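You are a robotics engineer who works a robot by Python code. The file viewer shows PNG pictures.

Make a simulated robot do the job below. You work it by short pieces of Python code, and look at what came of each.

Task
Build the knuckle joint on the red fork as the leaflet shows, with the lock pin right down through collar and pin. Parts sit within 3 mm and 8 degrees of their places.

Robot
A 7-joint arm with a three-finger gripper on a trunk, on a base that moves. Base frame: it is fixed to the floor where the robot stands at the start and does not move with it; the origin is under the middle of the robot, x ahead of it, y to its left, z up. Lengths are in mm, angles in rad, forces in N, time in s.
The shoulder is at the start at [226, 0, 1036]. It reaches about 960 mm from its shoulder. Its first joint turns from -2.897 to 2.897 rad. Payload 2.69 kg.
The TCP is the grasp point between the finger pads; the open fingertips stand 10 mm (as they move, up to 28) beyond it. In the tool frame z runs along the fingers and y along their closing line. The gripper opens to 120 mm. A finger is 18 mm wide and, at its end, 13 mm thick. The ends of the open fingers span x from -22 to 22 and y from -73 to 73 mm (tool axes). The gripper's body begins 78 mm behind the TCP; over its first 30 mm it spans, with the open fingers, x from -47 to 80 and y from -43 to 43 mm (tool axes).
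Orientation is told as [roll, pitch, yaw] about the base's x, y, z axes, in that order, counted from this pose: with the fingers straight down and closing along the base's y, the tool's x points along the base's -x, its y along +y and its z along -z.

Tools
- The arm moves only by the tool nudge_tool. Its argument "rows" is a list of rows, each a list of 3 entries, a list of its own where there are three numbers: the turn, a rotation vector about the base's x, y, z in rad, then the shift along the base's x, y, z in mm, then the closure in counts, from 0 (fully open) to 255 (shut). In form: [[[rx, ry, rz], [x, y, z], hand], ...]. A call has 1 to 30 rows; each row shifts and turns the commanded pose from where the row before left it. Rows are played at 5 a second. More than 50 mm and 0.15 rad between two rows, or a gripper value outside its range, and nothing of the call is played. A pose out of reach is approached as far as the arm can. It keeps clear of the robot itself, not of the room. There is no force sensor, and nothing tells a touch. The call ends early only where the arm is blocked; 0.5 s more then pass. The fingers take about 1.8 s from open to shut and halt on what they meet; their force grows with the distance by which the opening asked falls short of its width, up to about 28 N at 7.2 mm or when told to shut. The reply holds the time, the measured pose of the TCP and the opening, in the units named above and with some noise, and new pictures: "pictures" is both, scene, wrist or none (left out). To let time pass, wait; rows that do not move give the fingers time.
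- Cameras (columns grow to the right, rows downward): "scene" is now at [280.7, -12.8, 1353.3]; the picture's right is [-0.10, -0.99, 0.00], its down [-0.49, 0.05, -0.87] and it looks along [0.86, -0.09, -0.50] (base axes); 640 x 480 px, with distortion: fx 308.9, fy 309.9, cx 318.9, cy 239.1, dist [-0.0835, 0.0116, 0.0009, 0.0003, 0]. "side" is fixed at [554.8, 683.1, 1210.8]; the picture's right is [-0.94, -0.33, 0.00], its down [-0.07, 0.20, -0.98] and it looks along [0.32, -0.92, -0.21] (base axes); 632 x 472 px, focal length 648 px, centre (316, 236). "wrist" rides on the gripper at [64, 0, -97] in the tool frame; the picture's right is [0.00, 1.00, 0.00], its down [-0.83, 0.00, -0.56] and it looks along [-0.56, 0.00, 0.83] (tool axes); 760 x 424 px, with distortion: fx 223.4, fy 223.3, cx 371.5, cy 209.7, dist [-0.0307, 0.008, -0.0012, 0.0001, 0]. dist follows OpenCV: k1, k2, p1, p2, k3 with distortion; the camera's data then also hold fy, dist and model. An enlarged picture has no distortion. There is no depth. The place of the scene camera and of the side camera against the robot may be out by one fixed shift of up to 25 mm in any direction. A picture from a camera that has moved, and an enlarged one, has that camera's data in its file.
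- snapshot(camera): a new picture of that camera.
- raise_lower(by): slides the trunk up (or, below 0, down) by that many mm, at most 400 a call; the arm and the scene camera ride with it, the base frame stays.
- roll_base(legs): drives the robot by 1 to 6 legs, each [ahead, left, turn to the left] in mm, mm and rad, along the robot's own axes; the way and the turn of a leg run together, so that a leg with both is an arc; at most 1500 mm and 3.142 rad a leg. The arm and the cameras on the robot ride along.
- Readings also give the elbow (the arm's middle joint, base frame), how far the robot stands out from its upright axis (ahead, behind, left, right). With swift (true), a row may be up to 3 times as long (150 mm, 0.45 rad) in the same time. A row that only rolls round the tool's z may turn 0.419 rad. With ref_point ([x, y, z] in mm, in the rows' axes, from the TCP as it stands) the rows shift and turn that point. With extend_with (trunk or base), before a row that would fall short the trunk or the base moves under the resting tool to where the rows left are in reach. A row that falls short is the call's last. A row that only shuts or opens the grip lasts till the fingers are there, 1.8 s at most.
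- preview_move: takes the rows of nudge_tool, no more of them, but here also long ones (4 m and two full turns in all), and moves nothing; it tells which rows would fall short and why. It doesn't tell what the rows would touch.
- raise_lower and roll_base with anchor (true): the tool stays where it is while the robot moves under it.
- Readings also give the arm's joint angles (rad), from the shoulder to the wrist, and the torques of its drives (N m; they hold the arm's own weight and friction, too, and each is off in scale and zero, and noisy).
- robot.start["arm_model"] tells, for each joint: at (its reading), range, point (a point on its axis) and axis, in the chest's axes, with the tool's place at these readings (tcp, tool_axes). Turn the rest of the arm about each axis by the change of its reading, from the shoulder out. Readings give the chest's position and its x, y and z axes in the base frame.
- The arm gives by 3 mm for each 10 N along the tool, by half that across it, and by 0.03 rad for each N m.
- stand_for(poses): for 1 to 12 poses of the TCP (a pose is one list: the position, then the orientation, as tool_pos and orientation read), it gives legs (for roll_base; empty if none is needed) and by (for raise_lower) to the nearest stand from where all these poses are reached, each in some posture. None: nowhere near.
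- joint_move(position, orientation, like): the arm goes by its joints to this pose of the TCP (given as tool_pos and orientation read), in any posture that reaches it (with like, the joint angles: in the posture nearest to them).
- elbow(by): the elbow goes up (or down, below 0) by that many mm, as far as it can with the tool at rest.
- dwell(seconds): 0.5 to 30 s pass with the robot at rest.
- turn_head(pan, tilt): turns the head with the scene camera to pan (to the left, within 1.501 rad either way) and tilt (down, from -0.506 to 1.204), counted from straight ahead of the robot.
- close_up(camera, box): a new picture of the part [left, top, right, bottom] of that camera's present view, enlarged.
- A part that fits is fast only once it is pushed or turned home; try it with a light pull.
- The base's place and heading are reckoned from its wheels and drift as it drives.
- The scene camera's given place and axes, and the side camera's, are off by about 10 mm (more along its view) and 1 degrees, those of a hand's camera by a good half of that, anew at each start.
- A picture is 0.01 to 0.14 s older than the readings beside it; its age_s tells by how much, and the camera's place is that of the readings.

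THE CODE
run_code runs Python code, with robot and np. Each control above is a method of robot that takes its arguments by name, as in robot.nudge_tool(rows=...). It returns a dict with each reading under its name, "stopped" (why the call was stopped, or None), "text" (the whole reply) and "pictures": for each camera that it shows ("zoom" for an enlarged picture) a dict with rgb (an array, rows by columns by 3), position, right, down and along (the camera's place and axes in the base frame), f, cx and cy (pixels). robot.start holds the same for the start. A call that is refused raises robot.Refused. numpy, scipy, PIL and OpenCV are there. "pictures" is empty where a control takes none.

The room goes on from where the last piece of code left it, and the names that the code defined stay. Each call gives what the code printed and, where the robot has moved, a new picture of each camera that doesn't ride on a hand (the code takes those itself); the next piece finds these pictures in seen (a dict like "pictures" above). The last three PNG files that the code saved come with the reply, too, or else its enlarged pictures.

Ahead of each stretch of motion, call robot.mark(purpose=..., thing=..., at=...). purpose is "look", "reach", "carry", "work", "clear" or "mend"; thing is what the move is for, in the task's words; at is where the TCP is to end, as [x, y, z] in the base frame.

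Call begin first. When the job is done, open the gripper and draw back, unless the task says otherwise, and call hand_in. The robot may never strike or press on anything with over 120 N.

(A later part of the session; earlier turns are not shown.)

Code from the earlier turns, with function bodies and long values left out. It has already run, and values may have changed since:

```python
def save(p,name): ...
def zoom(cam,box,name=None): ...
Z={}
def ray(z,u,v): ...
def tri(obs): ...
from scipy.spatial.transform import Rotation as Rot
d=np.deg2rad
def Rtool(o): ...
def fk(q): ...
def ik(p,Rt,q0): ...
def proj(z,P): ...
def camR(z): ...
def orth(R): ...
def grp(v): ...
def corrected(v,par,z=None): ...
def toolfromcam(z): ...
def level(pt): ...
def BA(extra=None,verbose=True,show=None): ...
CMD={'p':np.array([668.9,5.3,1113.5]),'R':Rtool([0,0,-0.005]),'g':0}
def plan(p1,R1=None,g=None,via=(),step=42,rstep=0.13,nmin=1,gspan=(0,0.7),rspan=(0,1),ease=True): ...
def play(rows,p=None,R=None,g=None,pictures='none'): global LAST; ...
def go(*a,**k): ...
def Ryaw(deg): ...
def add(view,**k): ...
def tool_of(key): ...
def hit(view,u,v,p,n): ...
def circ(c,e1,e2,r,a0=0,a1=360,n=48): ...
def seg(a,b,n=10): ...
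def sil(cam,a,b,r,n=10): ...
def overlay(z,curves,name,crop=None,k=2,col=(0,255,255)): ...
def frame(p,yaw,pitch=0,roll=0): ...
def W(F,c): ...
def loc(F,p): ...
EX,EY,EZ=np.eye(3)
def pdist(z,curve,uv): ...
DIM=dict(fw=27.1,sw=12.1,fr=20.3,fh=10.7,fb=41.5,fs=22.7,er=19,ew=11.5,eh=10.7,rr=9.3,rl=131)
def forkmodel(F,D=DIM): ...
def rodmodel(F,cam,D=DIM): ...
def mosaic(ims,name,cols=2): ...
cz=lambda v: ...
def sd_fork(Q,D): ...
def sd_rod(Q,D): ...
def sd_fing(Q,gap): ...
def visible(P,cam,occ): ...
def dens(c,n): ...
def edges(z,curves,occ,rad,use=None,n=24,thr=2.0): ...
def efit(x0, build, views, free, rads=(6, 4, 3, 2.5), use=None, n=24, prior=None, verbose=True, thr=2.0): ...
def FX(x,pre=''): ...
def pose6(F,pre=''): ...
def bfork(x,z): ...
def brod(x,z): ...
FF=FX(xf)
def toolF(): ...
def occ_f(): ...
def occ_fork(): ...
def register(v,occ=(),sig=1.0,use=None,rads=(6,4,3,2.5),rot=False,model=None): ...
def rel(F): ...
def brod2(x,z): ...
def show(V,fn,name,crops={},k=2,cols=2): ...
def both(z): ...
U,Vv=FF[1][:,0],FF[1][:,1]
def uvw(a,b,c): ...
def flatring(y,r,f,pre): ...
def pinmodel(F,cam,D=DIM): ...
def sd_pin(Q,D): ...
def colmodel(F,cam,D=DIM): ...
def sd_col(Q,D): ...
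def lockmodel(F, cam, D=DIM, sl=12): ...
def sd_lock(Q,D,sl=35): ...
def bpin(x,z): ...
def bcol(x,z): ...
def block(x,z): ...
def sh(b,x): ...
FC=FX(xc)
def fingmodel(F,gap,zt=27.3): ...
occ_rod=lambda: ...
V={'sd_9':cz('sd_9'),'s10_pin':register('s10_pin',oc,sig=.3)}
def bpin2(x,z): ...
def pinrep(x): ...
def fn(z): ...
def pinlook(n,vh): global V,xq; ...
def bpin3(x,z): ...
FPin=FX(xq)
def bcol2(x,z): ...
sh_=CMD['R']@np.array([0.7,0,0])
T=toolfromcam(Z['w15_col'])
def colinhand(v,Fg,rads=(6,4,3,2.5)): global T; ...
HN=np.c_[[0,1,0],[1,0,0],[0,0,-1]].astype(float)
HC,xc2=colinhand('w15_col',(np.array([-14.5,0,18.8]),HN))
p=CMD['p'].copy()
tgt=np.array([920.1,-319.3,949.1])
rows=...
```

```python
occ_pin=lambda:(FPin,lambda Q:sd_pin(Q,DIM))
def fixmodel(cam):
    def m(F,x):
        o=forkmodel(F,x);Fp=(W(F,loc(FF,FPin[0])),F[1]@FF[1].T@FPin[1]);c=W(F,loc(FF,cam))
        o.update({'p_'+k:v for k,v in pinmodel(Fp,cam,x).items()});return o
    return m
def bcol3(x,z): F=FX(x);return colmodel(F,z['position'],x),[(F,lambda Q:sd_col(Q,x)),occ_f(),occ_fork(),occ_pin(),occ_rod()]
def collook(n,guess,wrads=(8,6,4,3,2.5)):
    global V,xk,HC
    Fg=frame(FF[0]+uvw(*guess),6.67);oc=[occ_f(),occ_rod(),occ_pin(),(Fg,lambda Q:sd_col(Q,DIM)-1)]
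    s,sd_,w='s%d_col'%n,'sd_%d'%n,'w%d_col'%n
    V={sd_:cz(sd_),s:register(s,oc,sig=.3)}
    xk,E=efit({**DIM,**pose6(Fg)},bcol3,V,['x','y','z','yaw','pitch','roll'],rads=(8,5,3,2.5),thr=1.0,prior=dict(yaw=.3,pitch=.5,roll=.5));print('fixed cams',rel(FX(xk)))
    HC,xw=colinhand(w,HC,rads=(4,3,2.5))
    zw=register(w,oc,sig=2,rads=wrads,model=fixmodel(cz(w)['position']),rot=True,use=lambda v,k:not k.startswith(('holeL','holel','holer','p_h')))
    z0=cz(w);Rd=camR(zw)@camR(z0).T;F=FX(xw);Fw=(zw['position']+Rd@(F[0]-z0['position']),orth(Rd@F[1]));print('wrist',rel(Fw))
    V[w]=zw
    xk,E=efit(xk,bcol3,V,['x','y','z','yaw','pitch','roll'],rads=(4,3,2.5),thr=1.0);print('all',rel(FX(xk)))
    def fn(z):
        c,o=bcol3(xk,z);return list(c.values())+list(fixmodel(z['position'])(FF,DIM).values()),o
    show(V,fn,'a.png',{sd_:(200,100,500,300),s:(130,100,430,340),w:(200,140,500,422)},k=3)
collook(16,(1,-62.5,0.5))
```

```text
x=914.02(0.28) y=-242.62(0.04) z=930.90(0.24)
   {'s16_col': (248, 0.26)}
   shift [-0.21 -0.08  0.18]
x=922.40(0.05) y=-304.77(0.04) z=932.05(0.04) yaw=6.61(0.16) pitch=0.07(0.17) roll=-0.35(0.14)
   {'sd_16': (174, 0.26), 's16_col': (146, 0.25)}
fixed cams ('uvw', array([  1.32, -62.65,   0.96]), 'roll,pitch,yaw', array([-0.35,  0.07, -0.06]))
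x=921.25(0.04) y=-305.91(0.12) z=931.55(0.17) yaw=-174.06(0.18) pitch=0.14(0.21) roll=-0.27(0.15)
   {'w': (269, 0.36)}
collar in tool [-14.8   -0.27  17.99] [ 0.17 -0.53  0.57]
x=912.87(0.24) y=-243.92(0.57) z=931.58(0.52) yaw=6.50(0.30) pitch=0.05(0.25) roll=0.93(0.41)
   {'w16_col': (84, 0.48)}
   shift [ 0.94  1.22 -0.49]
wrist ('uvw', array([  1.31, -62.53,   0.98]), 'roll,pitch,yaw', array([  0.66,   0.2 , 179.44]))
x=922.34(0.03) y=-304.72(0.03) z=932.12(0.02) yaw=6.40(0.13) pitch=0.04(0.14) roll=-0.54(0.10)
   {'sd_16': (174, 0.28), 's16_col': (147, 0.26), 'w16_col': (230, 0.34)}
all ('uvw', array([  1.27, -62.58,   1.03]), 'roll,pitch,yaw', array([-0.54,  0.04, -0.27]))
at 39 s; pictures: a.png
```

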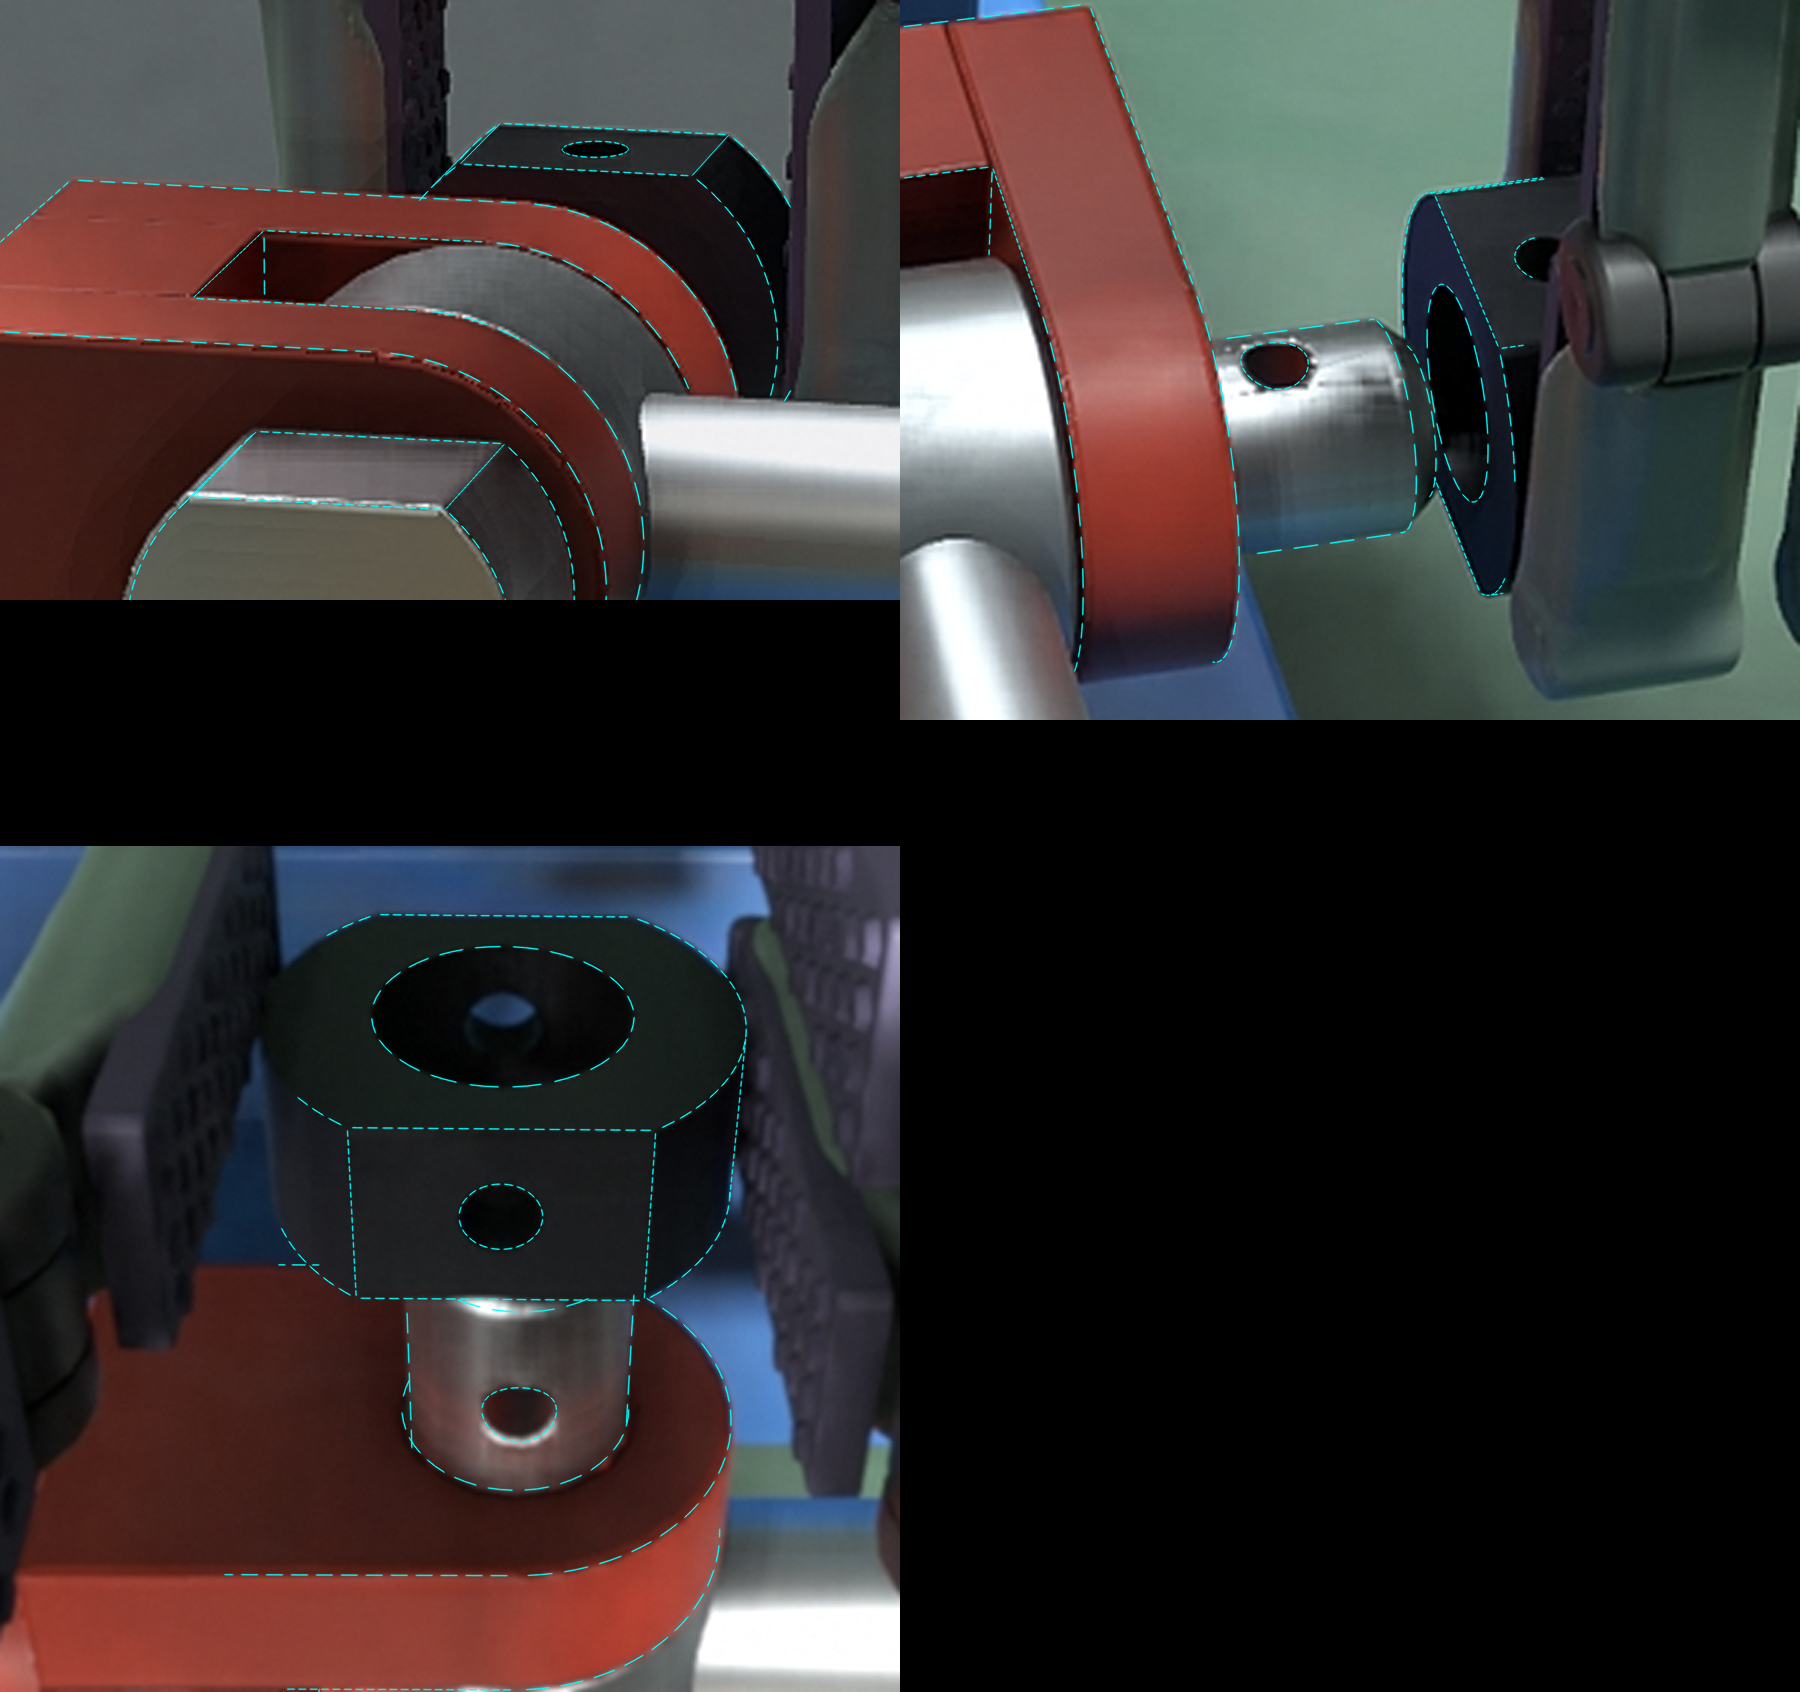

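```python
p=CMD['p'].copy();tgt=p+uvw(-1.5,5.3,-1.45)
robot.mark(purpose='work',thing='collar',at=tgt.tolist())
r=play([[(U*d(0.35)+EZ*d(0.2)).tolist(),uvw(-1.2,2.5,-1.2).tolist(),255],[[0,0,0],uvw(-0.3,2.8,-0.25).tolist(),255]])
def colpics(n):
    Z['w%d_col'%n]=zoom('wrist',[290,130,460,290])
    Z['sd_%d'%n]=zoom('side',[250,235,355,314])
    Z['s%d_col'%n]=zoom('scene',[300,280,390,350])
colpics(17);collook(17,(-0.2,-57.2,-0.35))
```

```text
stopped None | rows 2 | cmd [ 918.  -314.2  947.6] [ 0.   -0.35 96.6 ] | meas [918.0, -313.3, 946.9] [-6.000e-02 -4.600e-01  9.631e+01] gap 37.2
   q [-0.602, 1.918, 1.515, 1.637, 1.223, 1.607, 0.405] tau [0.23, 16.17, -10.99, -3.12, 0.02, -0.07, -0.09] chest [314.2, -178.2, 1035.7]
x=914.05(0.28) y=-242.61(0.04) z=930.94(0.24)
   {'s17_col': (251, 0.26)}
   shift [-0.23 -0.09  0.15]
x=920.71(0.06) y=-299.94(0.05) z=930.75(0.04) yaw=6.65(0.18) pitch=0.31(0.20) roll=0.03(0.15)
   {'sd_17': (157, 0.24), 's17_col': (123, 0.27)}
fixed cams ('uvw', array([  0.2 , -57.65,  -0.34]), 'roll,pitch,yaw', array([ 0.03,  0.31, -0.02]))
x=918.34(0.04) y=-299.94(0.12) z=929.03(0.16) yaw=-173.60(0.18) pitch=-0.15(0.20) roll=-0.68(0.15)
   {'w': (268, 0.28)}
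collar in tool [-15.07  -0.17  18.41] [-0.19 -0.29  0.15]
x=912.02(0.17) y=-243.83(0.60) z=931.18(0.36) yaw=6.62(0.26) pitch=0.22(0.30) roll=0.60(0.41)
   {'w17_col': (97, 0.27)}
   shift [ 1.79  1.13 -0.1 ]
wrist ('uvw', array([ -0.18, -56.48,  -1.56]), 'roll,pitch,yaw', array([-8.0000e-02,  7.0000e-02,  1.7978e+02]))
x=920.47(0.04) y=-299.81(0.03) z=930.89(0.03) yaw=6.30(0.16) pitch=-0.12(0.17) roll=0.30(0.12)
   {'sd_17': (166, 0.7), 's17_col': (125, 0.29), 'w17_col': (228, 0.53)}
all ('uvw', array([-2.000e-02, -5.749e+01, -2.000e-01]), 'roll,pitch,yaw', array([ 0.3 , -0.12, -0.37]))
at 40 s; pictures: scene, side, a.png
```

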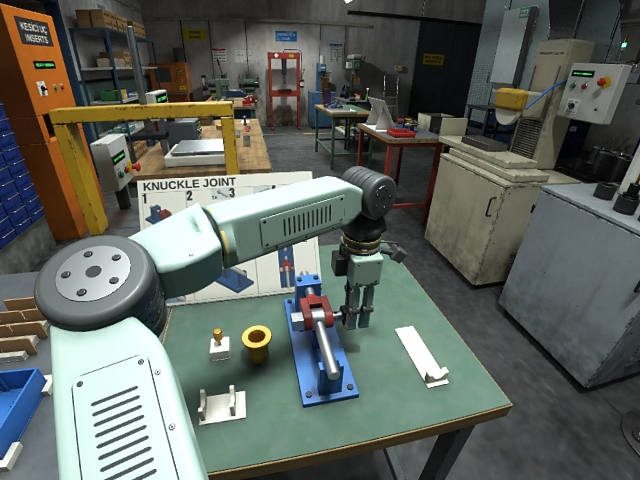

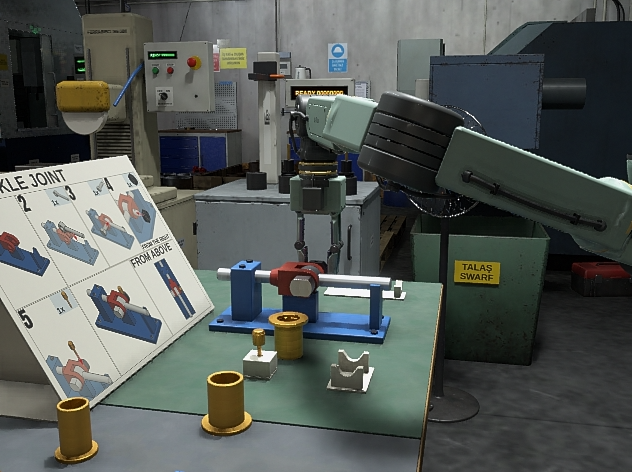

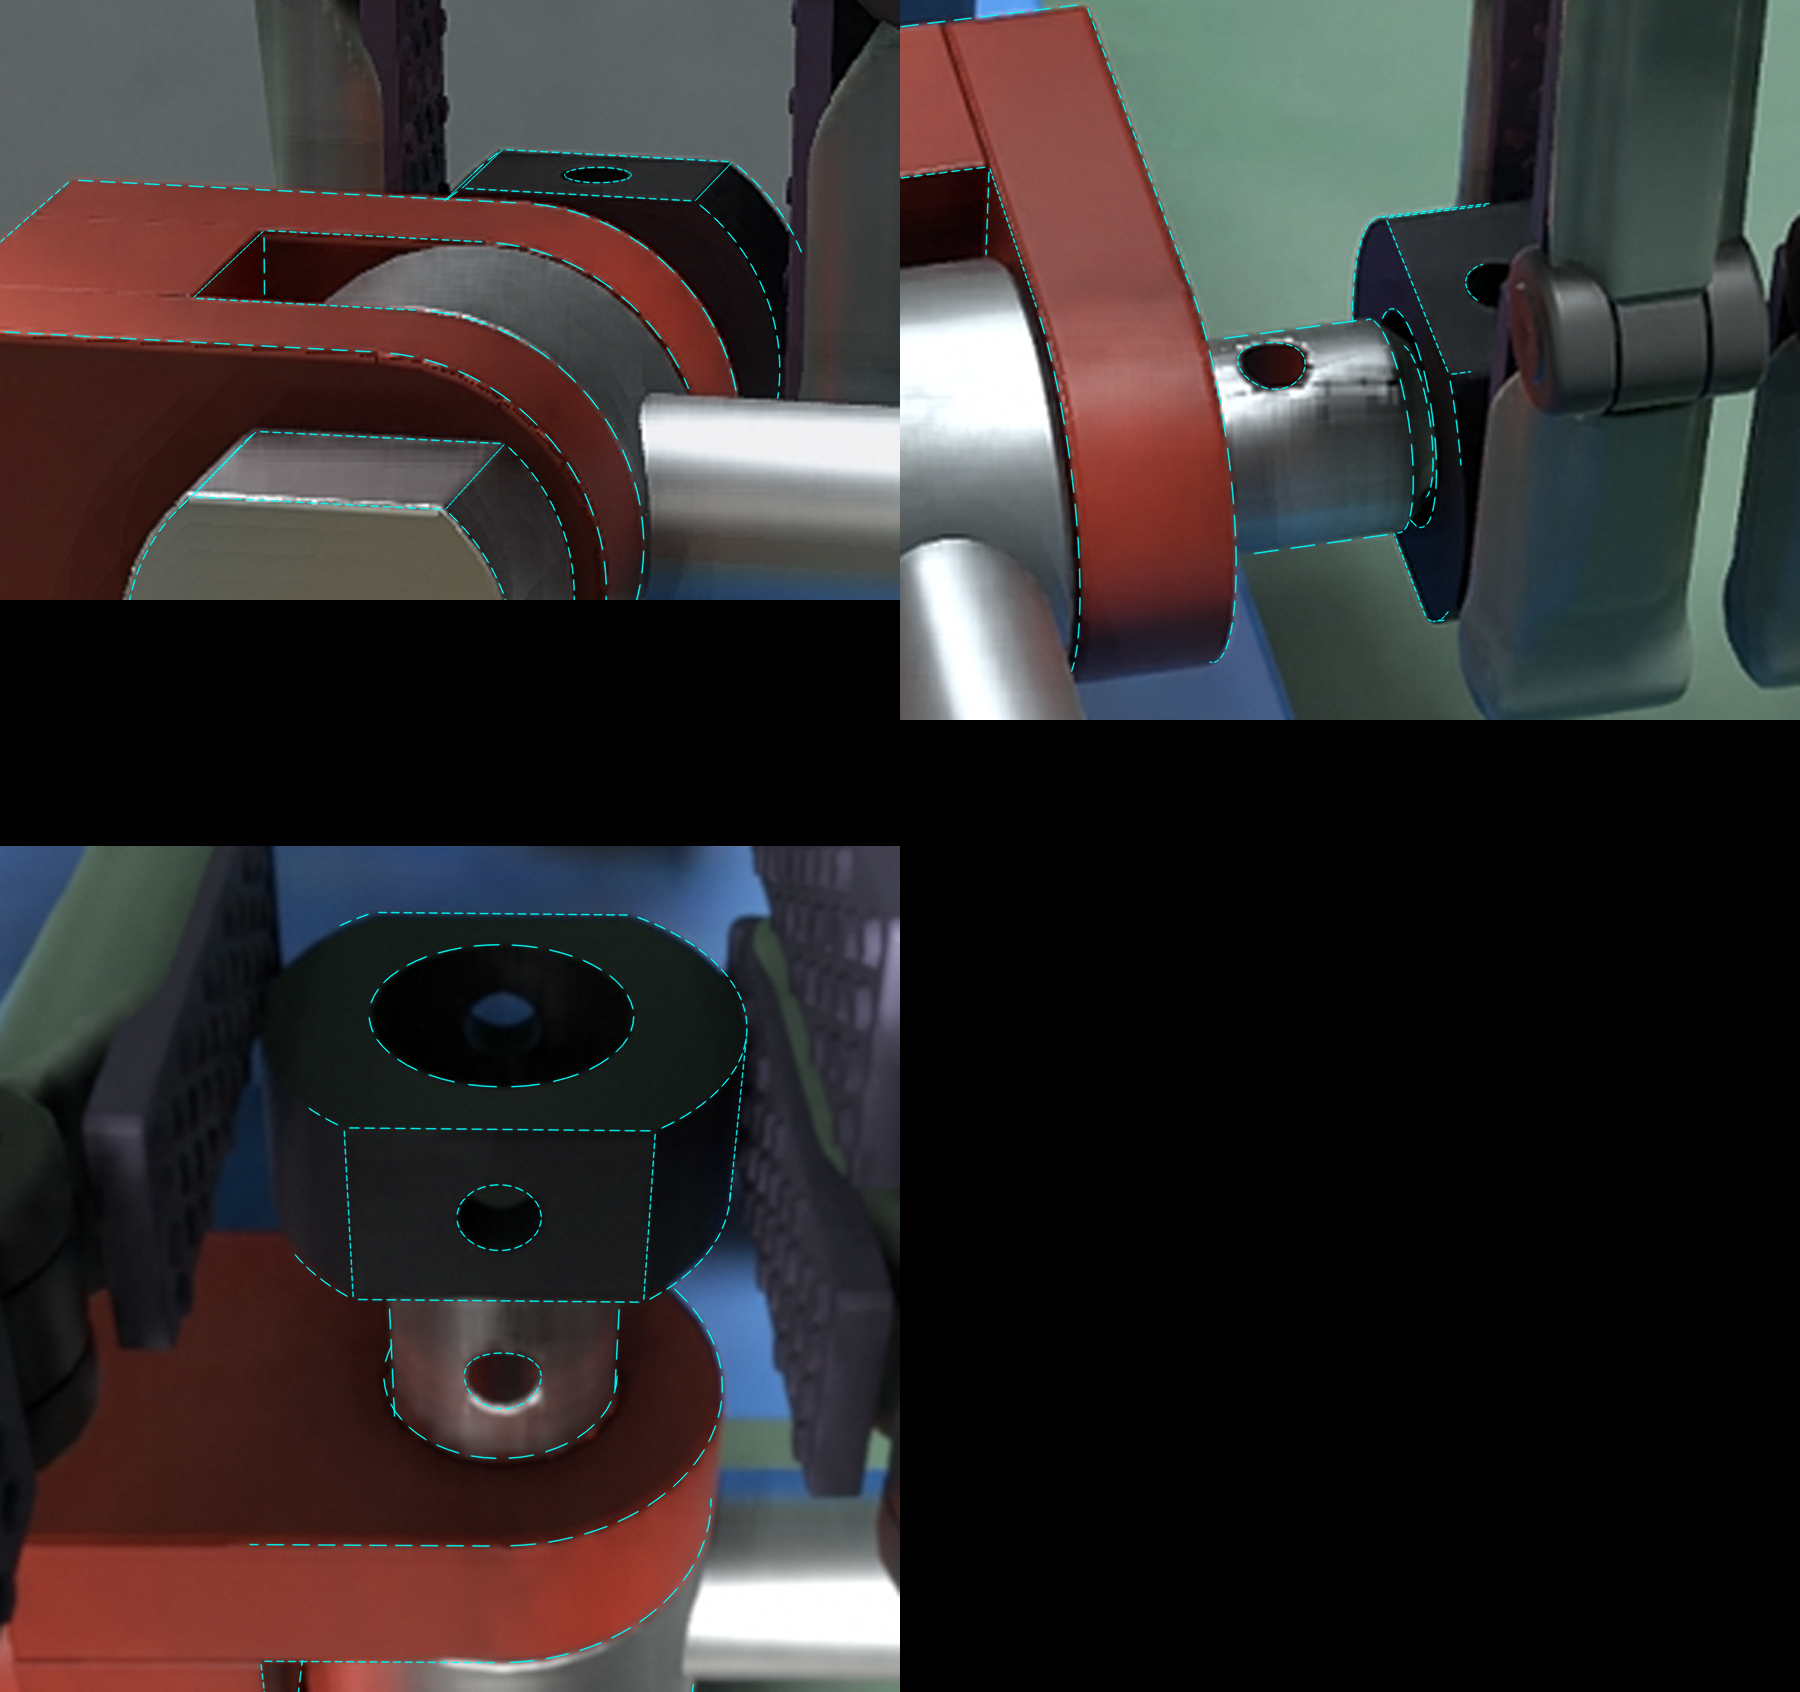

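```python
p=CMD['p'].copy();tgt=p+uvw(-0.15,9,0)
robot.mark(purpose='work',thing='collar',at=tgt.tolist())
r=play([[[0,0,0],uvw(-0.15,1.5,0).tolist(),255]]+[[[0,0,0],uvw(0,2.5,0).tolist(),255]]*3)
colpics(18);collook(18,(-0.1,-48.6,-0.35),wrads=(12,8,6,4,3,2.5))
Z['s18_head']=zoom('scene',[280,285,352,340],'b.png')
def pincheck(v):
    z=register(v,[occ_rod(),occ_pin(),occ_f()],sig=.3)
    def b(x,z): F=FX(x);return pinmodel(F,z['position'],x),[(F,lambda Q:sd_pin(Q,x)),occ_rod(),occ_fork(),occ_f(),(FX(xk),lambda Q:sd_col(Q,DIM))]
    x,E=efit({**DIM,**pose6(FPin)},b,{'s':z},['x','y','pitch'],rads=(8,5,3,2.5));pinrep(x);return x
xq=pincheck('s18_head')
```

```text
stopped None | rows 4 | cmd [ 916.8 -305.3  947.6] [ 0.   -0.35 96.6 ] | meas [918.6, -306.8, 948.7] [-6.000e-02 -3.400e-01  9.626e+01] gap 37.2
   q [-0.625, 1.918, 1.51, 1.653, 1.223, 1.607, 0.412] tau [-0.74, 15.33, -11.13, -2.35, -0.28, 0.18, -0.03] chest [314.2, -178.1, 1035.7]
x=914.08(0.30) y=-242.53(0.04) z=930.91(0.26)
   {'s18_col': (250, 0.25)}
   shift [-0.27 -0.18  0.17]
x=918.96(0.06) y=-291.76(0.05) z=930.50(0.04) yaw=6.78(0.17) pitch=0.04(0.19) roll=0.03(0.16)
   {'sd_18': (118, 0.22), 's18_col': (138, 0.29)}
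fixed cams ('uvw', array([ -0.59, -49.32,  -0.58]), 'roll,pitch,yaw', array([0.03, 0.04, 0.11]))
x=917.01(0.04) y=-292.53(0.12) z=929.34(0.17) yaw=-173.75(0.19) pitch=-0.23(0.20) roll=-0.71(0.15)
   {'w': (269, 0.29)}
collar in tool [-14.97  -0.18  18.25] [-0.21 -0.36  0.26]
x=912.24(0.12) y=-243.36(0.26) z=930.49(0.23) yaw=6.50(0.24) pitch=0.65(0.39) roll=0.60(0.39)
   {'w18_col': (94, 0.33)}
   shift [1.57 0.66 0.59]
wrist ('uvw', array([ -0.81, -49.4 ,  -0.65]), 'roll,pitch,yaw', array([-1.2000e-01,  4.2000e-01,  1.7976e+02]))
x=918.85(0.03) y=-291.85(0.03) z=930.50(0.03) yaw=6.54(0.13) pitch=-0.31(0.16) roll=0.06(0.11)
   {'sd_18': (119, 0.5), 's18_col': (139, 0.48), 'w18_col': (246, 0.27)}
all ('uvw', array([ -0.71, -49.4 ,  -0.58]), 'roll,pitch,yaw', array([ 0.06, -0.31, -0.13]))
x=913.90(0.21) y=-242.61(0.03) z=931.02(0.18)
   {'s18_head': (251, 0.48)}
   shift [-0.09 -0.1   0.06]
x=910.27(0.04) y=-214.37(0.02) pitch=-0.55(0.19)
   {'s': (298, 0.48)}
('uvw', array([-0.23, 28.55, -0.4 ]), 'roll,pitch,yaw', array([ 0.  , -0.55, -0.05])) tip [ -0.3  -49.11  -0.4 ]
at 41 s; pictures: scene, side, a.png, b.png
```

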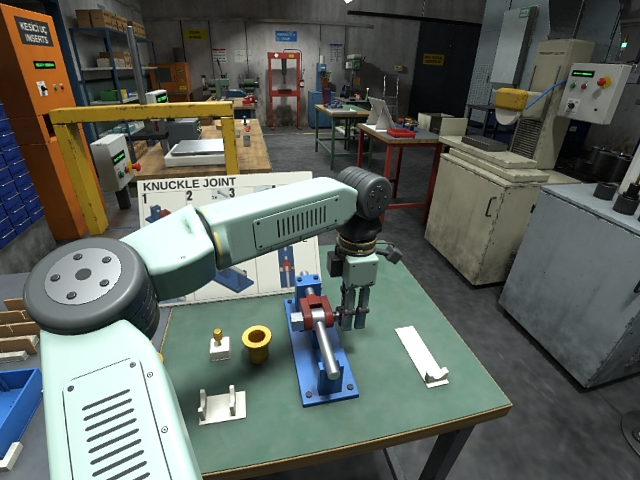

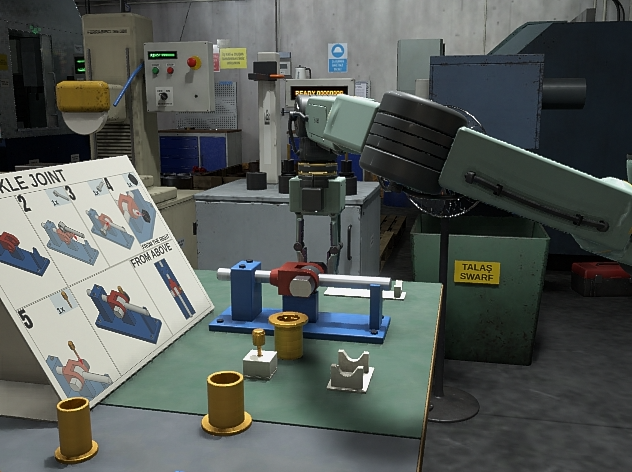

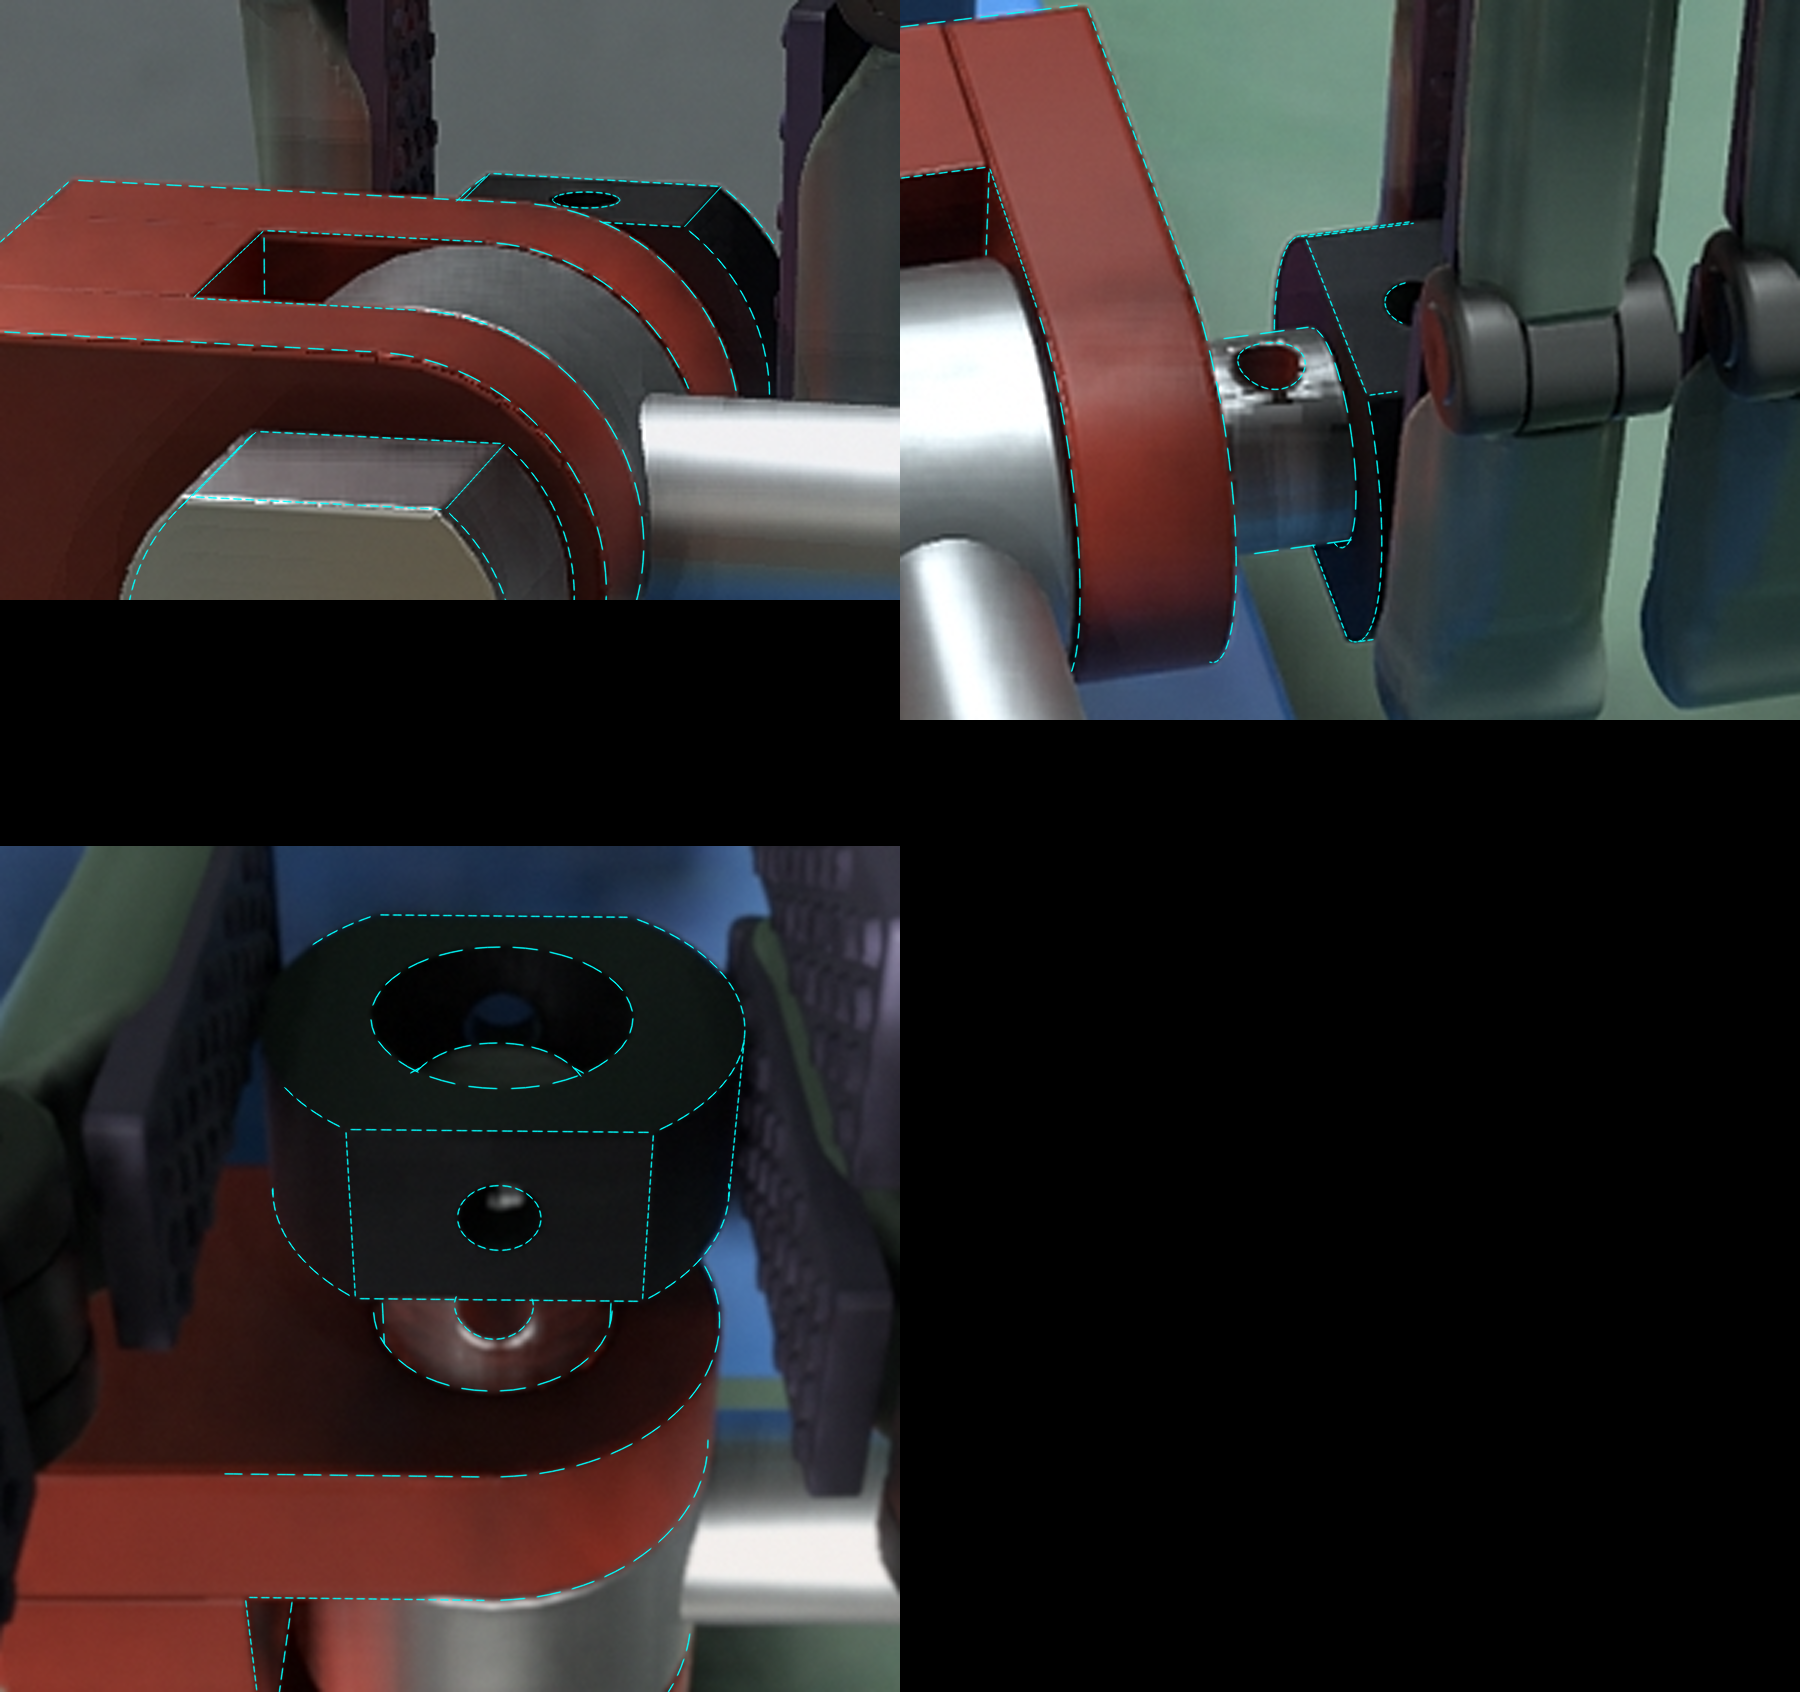

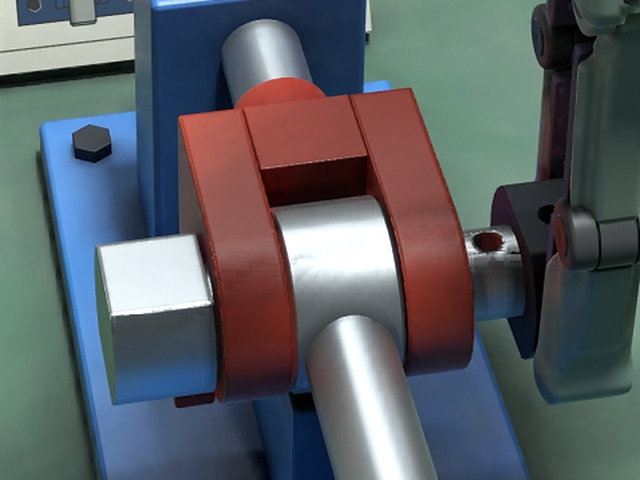

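```python
FPin=FX(xq)
p=CMD['p'].copy();tgt=p+uvw(0.55,10,0.3)
robot.mark(purpose='work',thing='collar',at=tgt.tolist())
r=play([[[0,0,0],uvw(0.55,1.0,0.3).tolist(),255]]+[[[0,0,0],uvw(0,3,0).tolist(),255]]*3)
colpics(19);collook(19,(-0.1,-39.4,-0.35),wrads=(12,8,6,4,3,2.5))
Z['s19_head']=zoom('scene',[280,285,352,340],'b.png')
xq=pincheck('s19_head')
```

```text
stopped None | rows 4 | cmd [ 916.2 -295.3  948. ] [ 0.   -0.35 96.6 ] | meas [916.6, -296.7, 947.3] [-0.17 -0.4  96.43] gap 37.2
   q [-0.651, 1.918, 1.504, 1.665, 1.223, 1.607, 0.422] tau [0.39, 15.86, -10.75, -3.23, -0.26, 0.12, -0.04] chest [314.2, -178.2, 1035.7]
x=913.91(0.22) y=-242.56(0.03) z=931.06(0.19)
   {'s19_col': (261, 0.28)}
   shift [-0.1  -0.15  0.03]
x=918.16(0.07) y=-281.97(0.08) z=930.35(0.05) yaw=6.79(0.21) pitch=0.03(0.20) roll=-0.46(0.25)
   {'sd_19': (66, 0.18), 's19_col': (118, 0.27)}
fixed cams ('uvw', array([ -0.24, -39.5 ,  -0.74]), 'roll,pitch,yaw', array([-0.46,  0.03,  0.12]))
x=916.10(0.04) y=-281.91(0.11) z=929.64(0.15) yaw=-173.77(0.17) pitch=0.04(0.18) roll=-0.74(0.15)
   {'w': (275, 0.26)}
collar in tool [-14.63  -0.26  17.74] [ 0.01 -0.47  0.4 ]
x=912.22(0.08) y=-244.02(0.21) z=930.87(0.18) yaw=6.59(0.16) pitch=0.32(0.32) roll=-0.54(0.31)
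   {'w19_col': (121, 0.39)}
   shift [1.6  1.31 0.21]
wrist ('uvw', array([ -0.48, -38.08,  -1.59]), 'roll,pitch,yaw', array([ -1.28,   0.36, 179.63]))
x=917.81(0.04) y=-281.42(0.04) z=930.56(0.03) yaw=6.75(0.17) pitch=-0.05(0.17) roll=1.29(0.15)
   {'sd_19': (67, 0.48), 's19_col': (117, 0.28), 'w19_col': (234, 0.55)}
all ('uvw', array([ -0.52, -38.92,  -0.53]), 'roll,pitch,yaw', array([ 1.29, -0.05,  0.08]))
x=913.81(0.19) y=-242.67(0.03) z=931.09(0.17)
   {'s19_head': (260, 0.49)}
   shift [ 0.   -0.03 -0.01]
x=910.32(0.04) y=-214.34(0.02) pitch=-0.62(0.21)
   {'s': (267, 0.27)}
('uvw', array([-0.18, 28.58, -0.4 ]), 'roll,pitch,yaw', array([ 0.  , -0.62, -0.05])) tip [ -0.25 -49.09  -0.4 ]
at 42 s; pictures: scene, side, a.png, b.png
```

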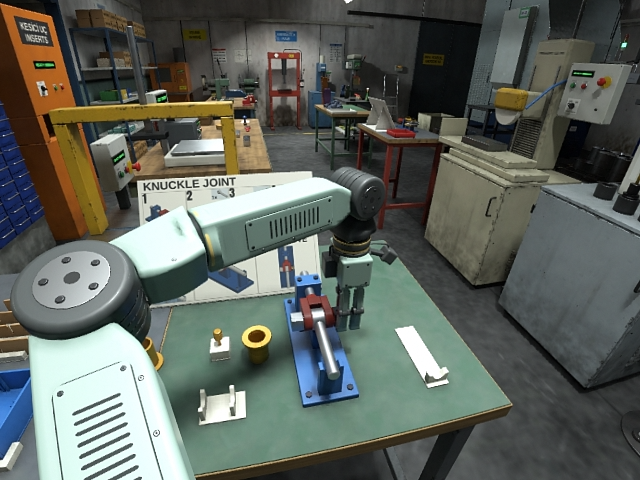

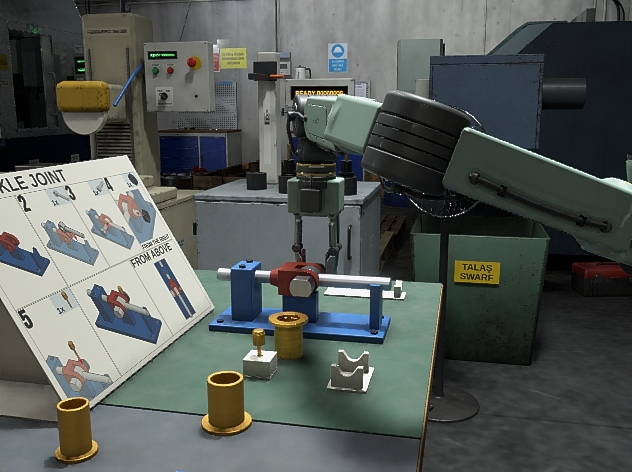

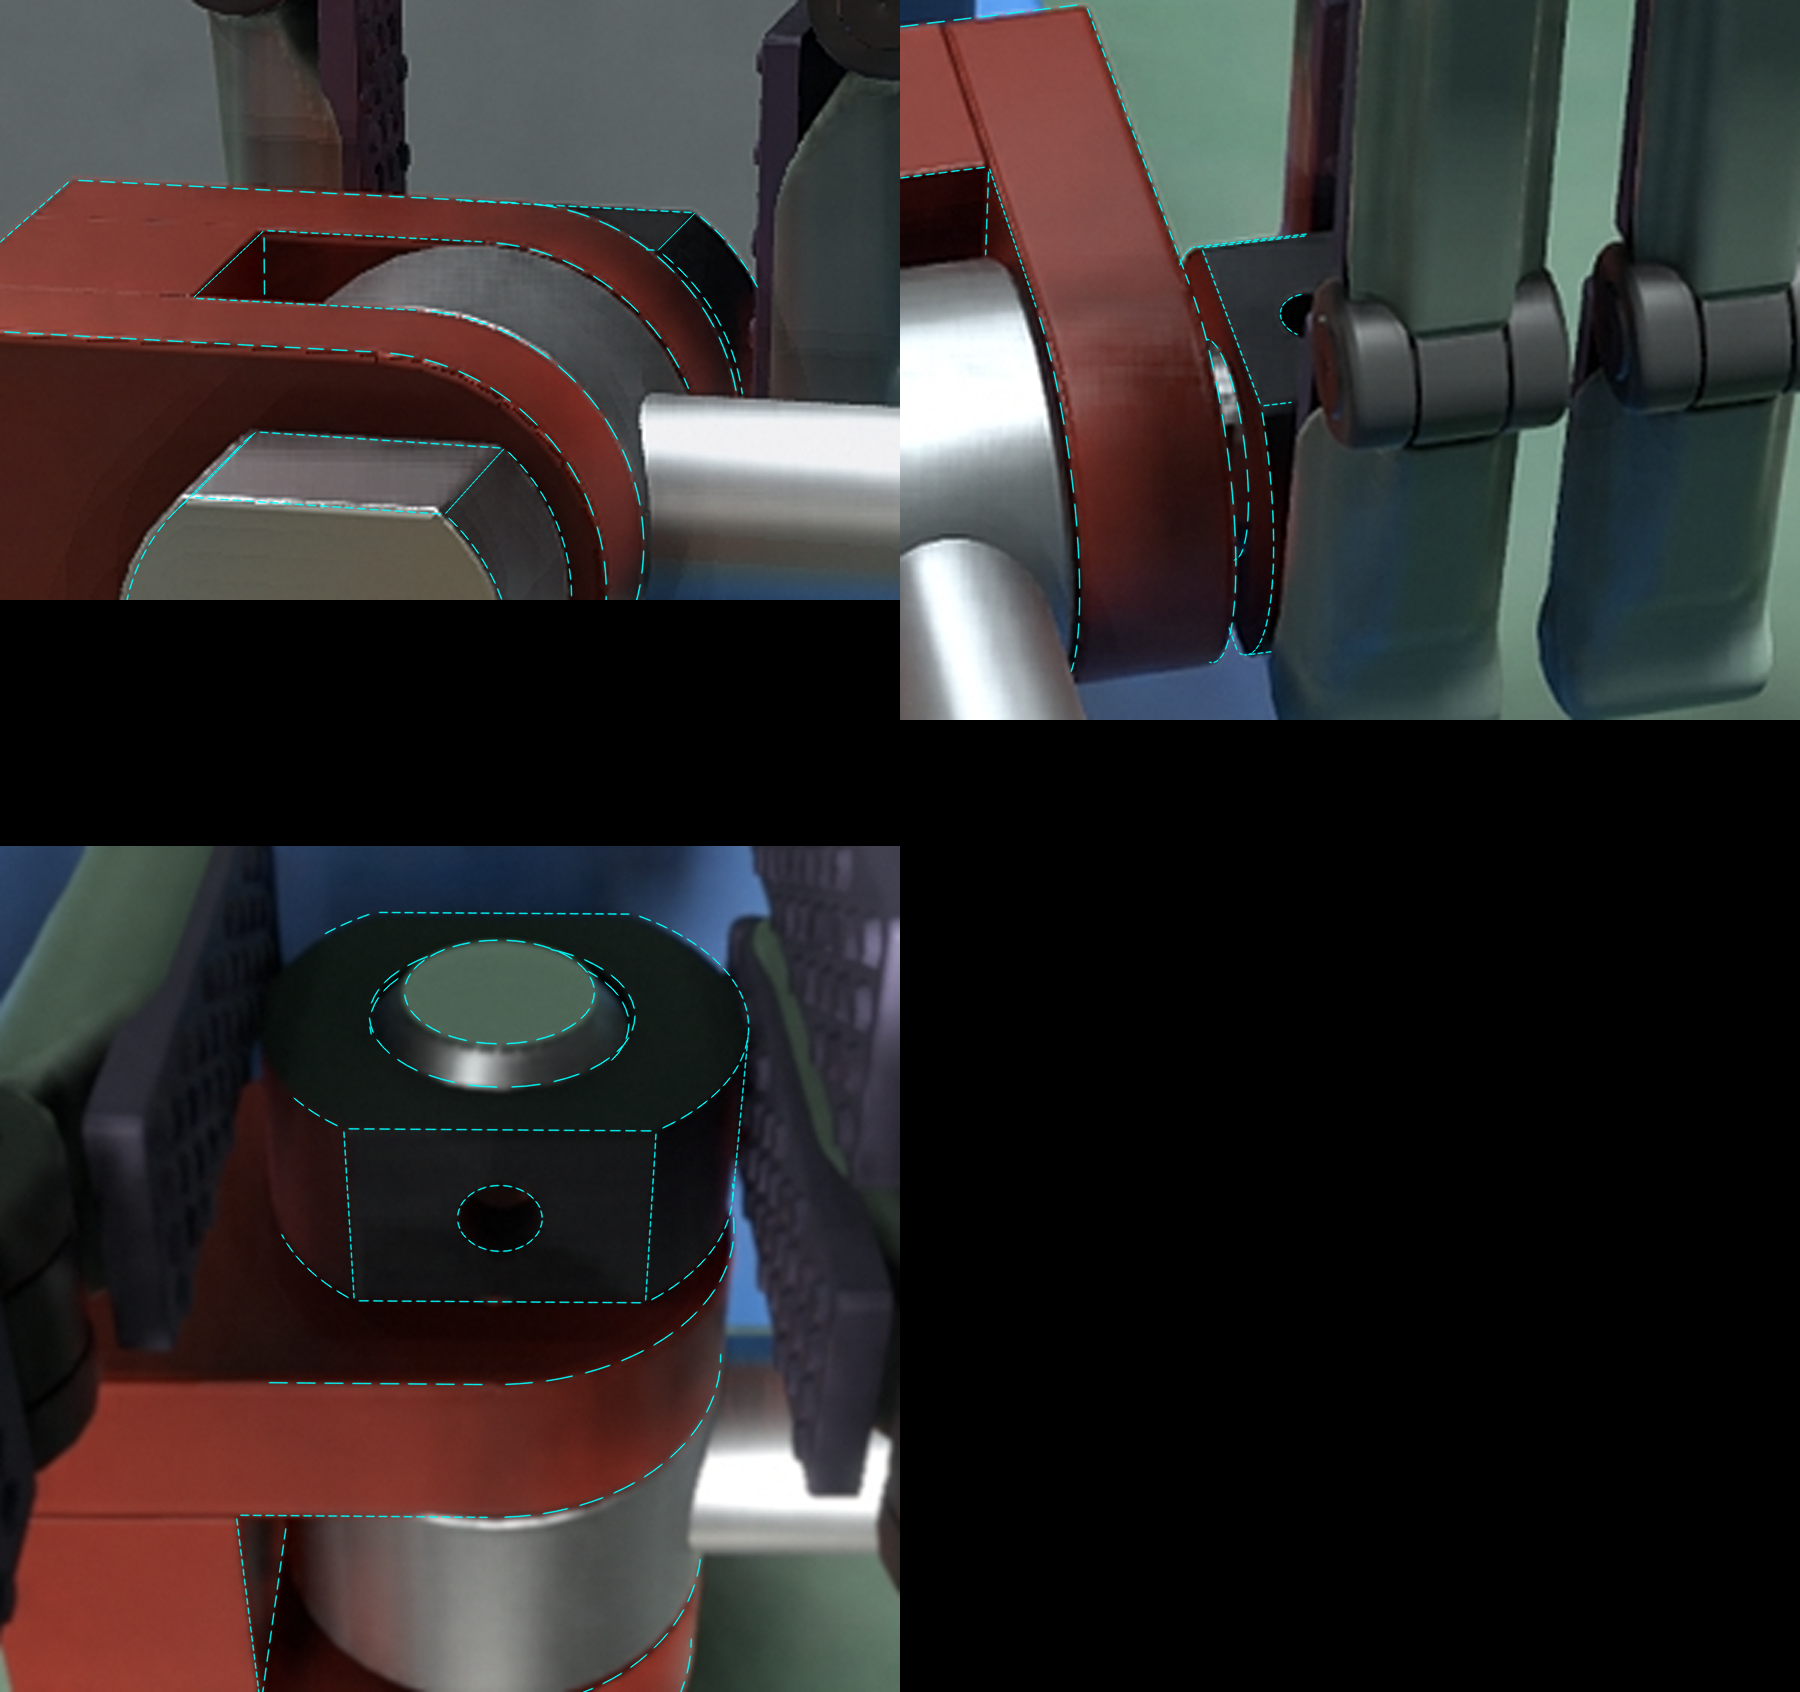

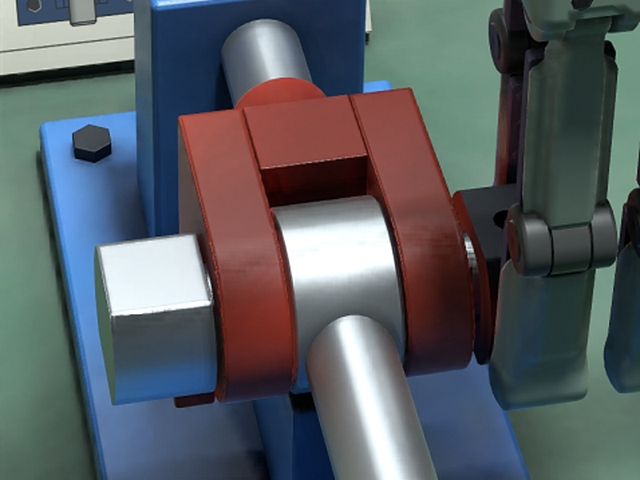

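```python
FPin=FX(xq)
p=CMD['p'].copy();tgt=p+uvw(0.1,4.7,0.1)
robot.mark(purpose='work',thing='collar',at=tgt.tolist())
r=play([[[0,0,0],uvw(0.1,2.5,0.1).tolist(),255],[[0,0,0],uvw(0,2.2,0).tolist(),255]])
colpics(20);collook(20,(-0.2,-35.5,-0.6),wrads=(12,8,6,4,3,2.5))
Z['s20_head']=zoom('scene',[280,285,352,340],'b.png')
xq=pincheck('s20_head')
```

```text
stopped None | rows 2 | cmd [ 915.7 -290.6  948. ] [ 0.   -0.35 96.6 ] | meas [916.0, -291.2, 948.6] [ 0.11 -0.23 96.31] gap 37.2
   q [-0.661, 1.916, 1.501, 1.67, 1.222, 1.607, 0.429] tau [-1.21, 16.78, -10.34, -3.03, 0.29, 0.8, -0.15] chest [314.1, -178.3, 1035.7]
x=913.87(0.23) y=-242.48(0.03) z=931.18(0.20)
   {'s20_col': (245, 0.27)}
   shift [-0.06 -0.22 -0.09]
x=917.90(0.14) y=-278.16(0.23) z=930.70(0.10) yaw=6.70(0.29) pitch=0.07(0.27) roll=-0.12(0.47)
   {'sd_20': (39, 0.22), 's20_col': (26, 0.24)}
fixed cams ('uvw', array([ -0.06, -35.69,  -0.38]), 'roll,pitch,yaw', array([-0.12,  0.07,  0.03]))
x=915.50(0.04) y=-278.05(0.12) z=930.02(0.16) yaw=-173.84(0.18) pitch=-0.24(0.19) roll=-0.63(0.20)
   {'w': (257, 0.32)}
collar in tool [-14.52  -0.21  17.63] [-0.3  -0.38  0.47]
x=911.74(0.08) y=-243.67(0.22) z=930.83(0.17) yaw=6.70(0.13) pitch=0.67(0.34) roll=-0.48(0.30)
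   {'w20_col': (141, 0.54)}
   shift [2.07 0.97 0.26]
wrist ('uvw', array([ -0.26, -34.58,  -1.1 ]), 'roll,pitch,yaw', array([ -1.12,   0.43, 179.46]))
x=917.60(0.05) y=-277.76(0.06) z=930.87(0.05) yaw=6.54(0.22) pitch=-0.05(0.21) roll=1.35(0.20)
   {'sd_20': (40, 0.49), 's20_col': (26, 0.27), 'w20_col': (215, 0.69)}
all ('uvw', array([ -0.3 , -35.26,  -0.22]), 'roll,pitch,yaw', array([ 1.35, -0.05, -0.13]))
x=913.84(0.21) y=-242.60(0.03) z=931.16(0.18)
   {'s20_head': (250, 0.49)}
   shift [-0.03 -0.11 -0.08]
x=910.31(0.04) y=-214.35(0.02) pitch=-0.60(0.21)
   {'s': (266, 0.28)}
('uvw', array([-0.19, 28.57, -0.4 ]), 'roll,pitch,yaw', array([ 0.  , -0.6 , -0.05])) tip [ -0.26 -49.1   -0.4 ]
at 43 s; pictures: scene, side, a.png, b.png
```

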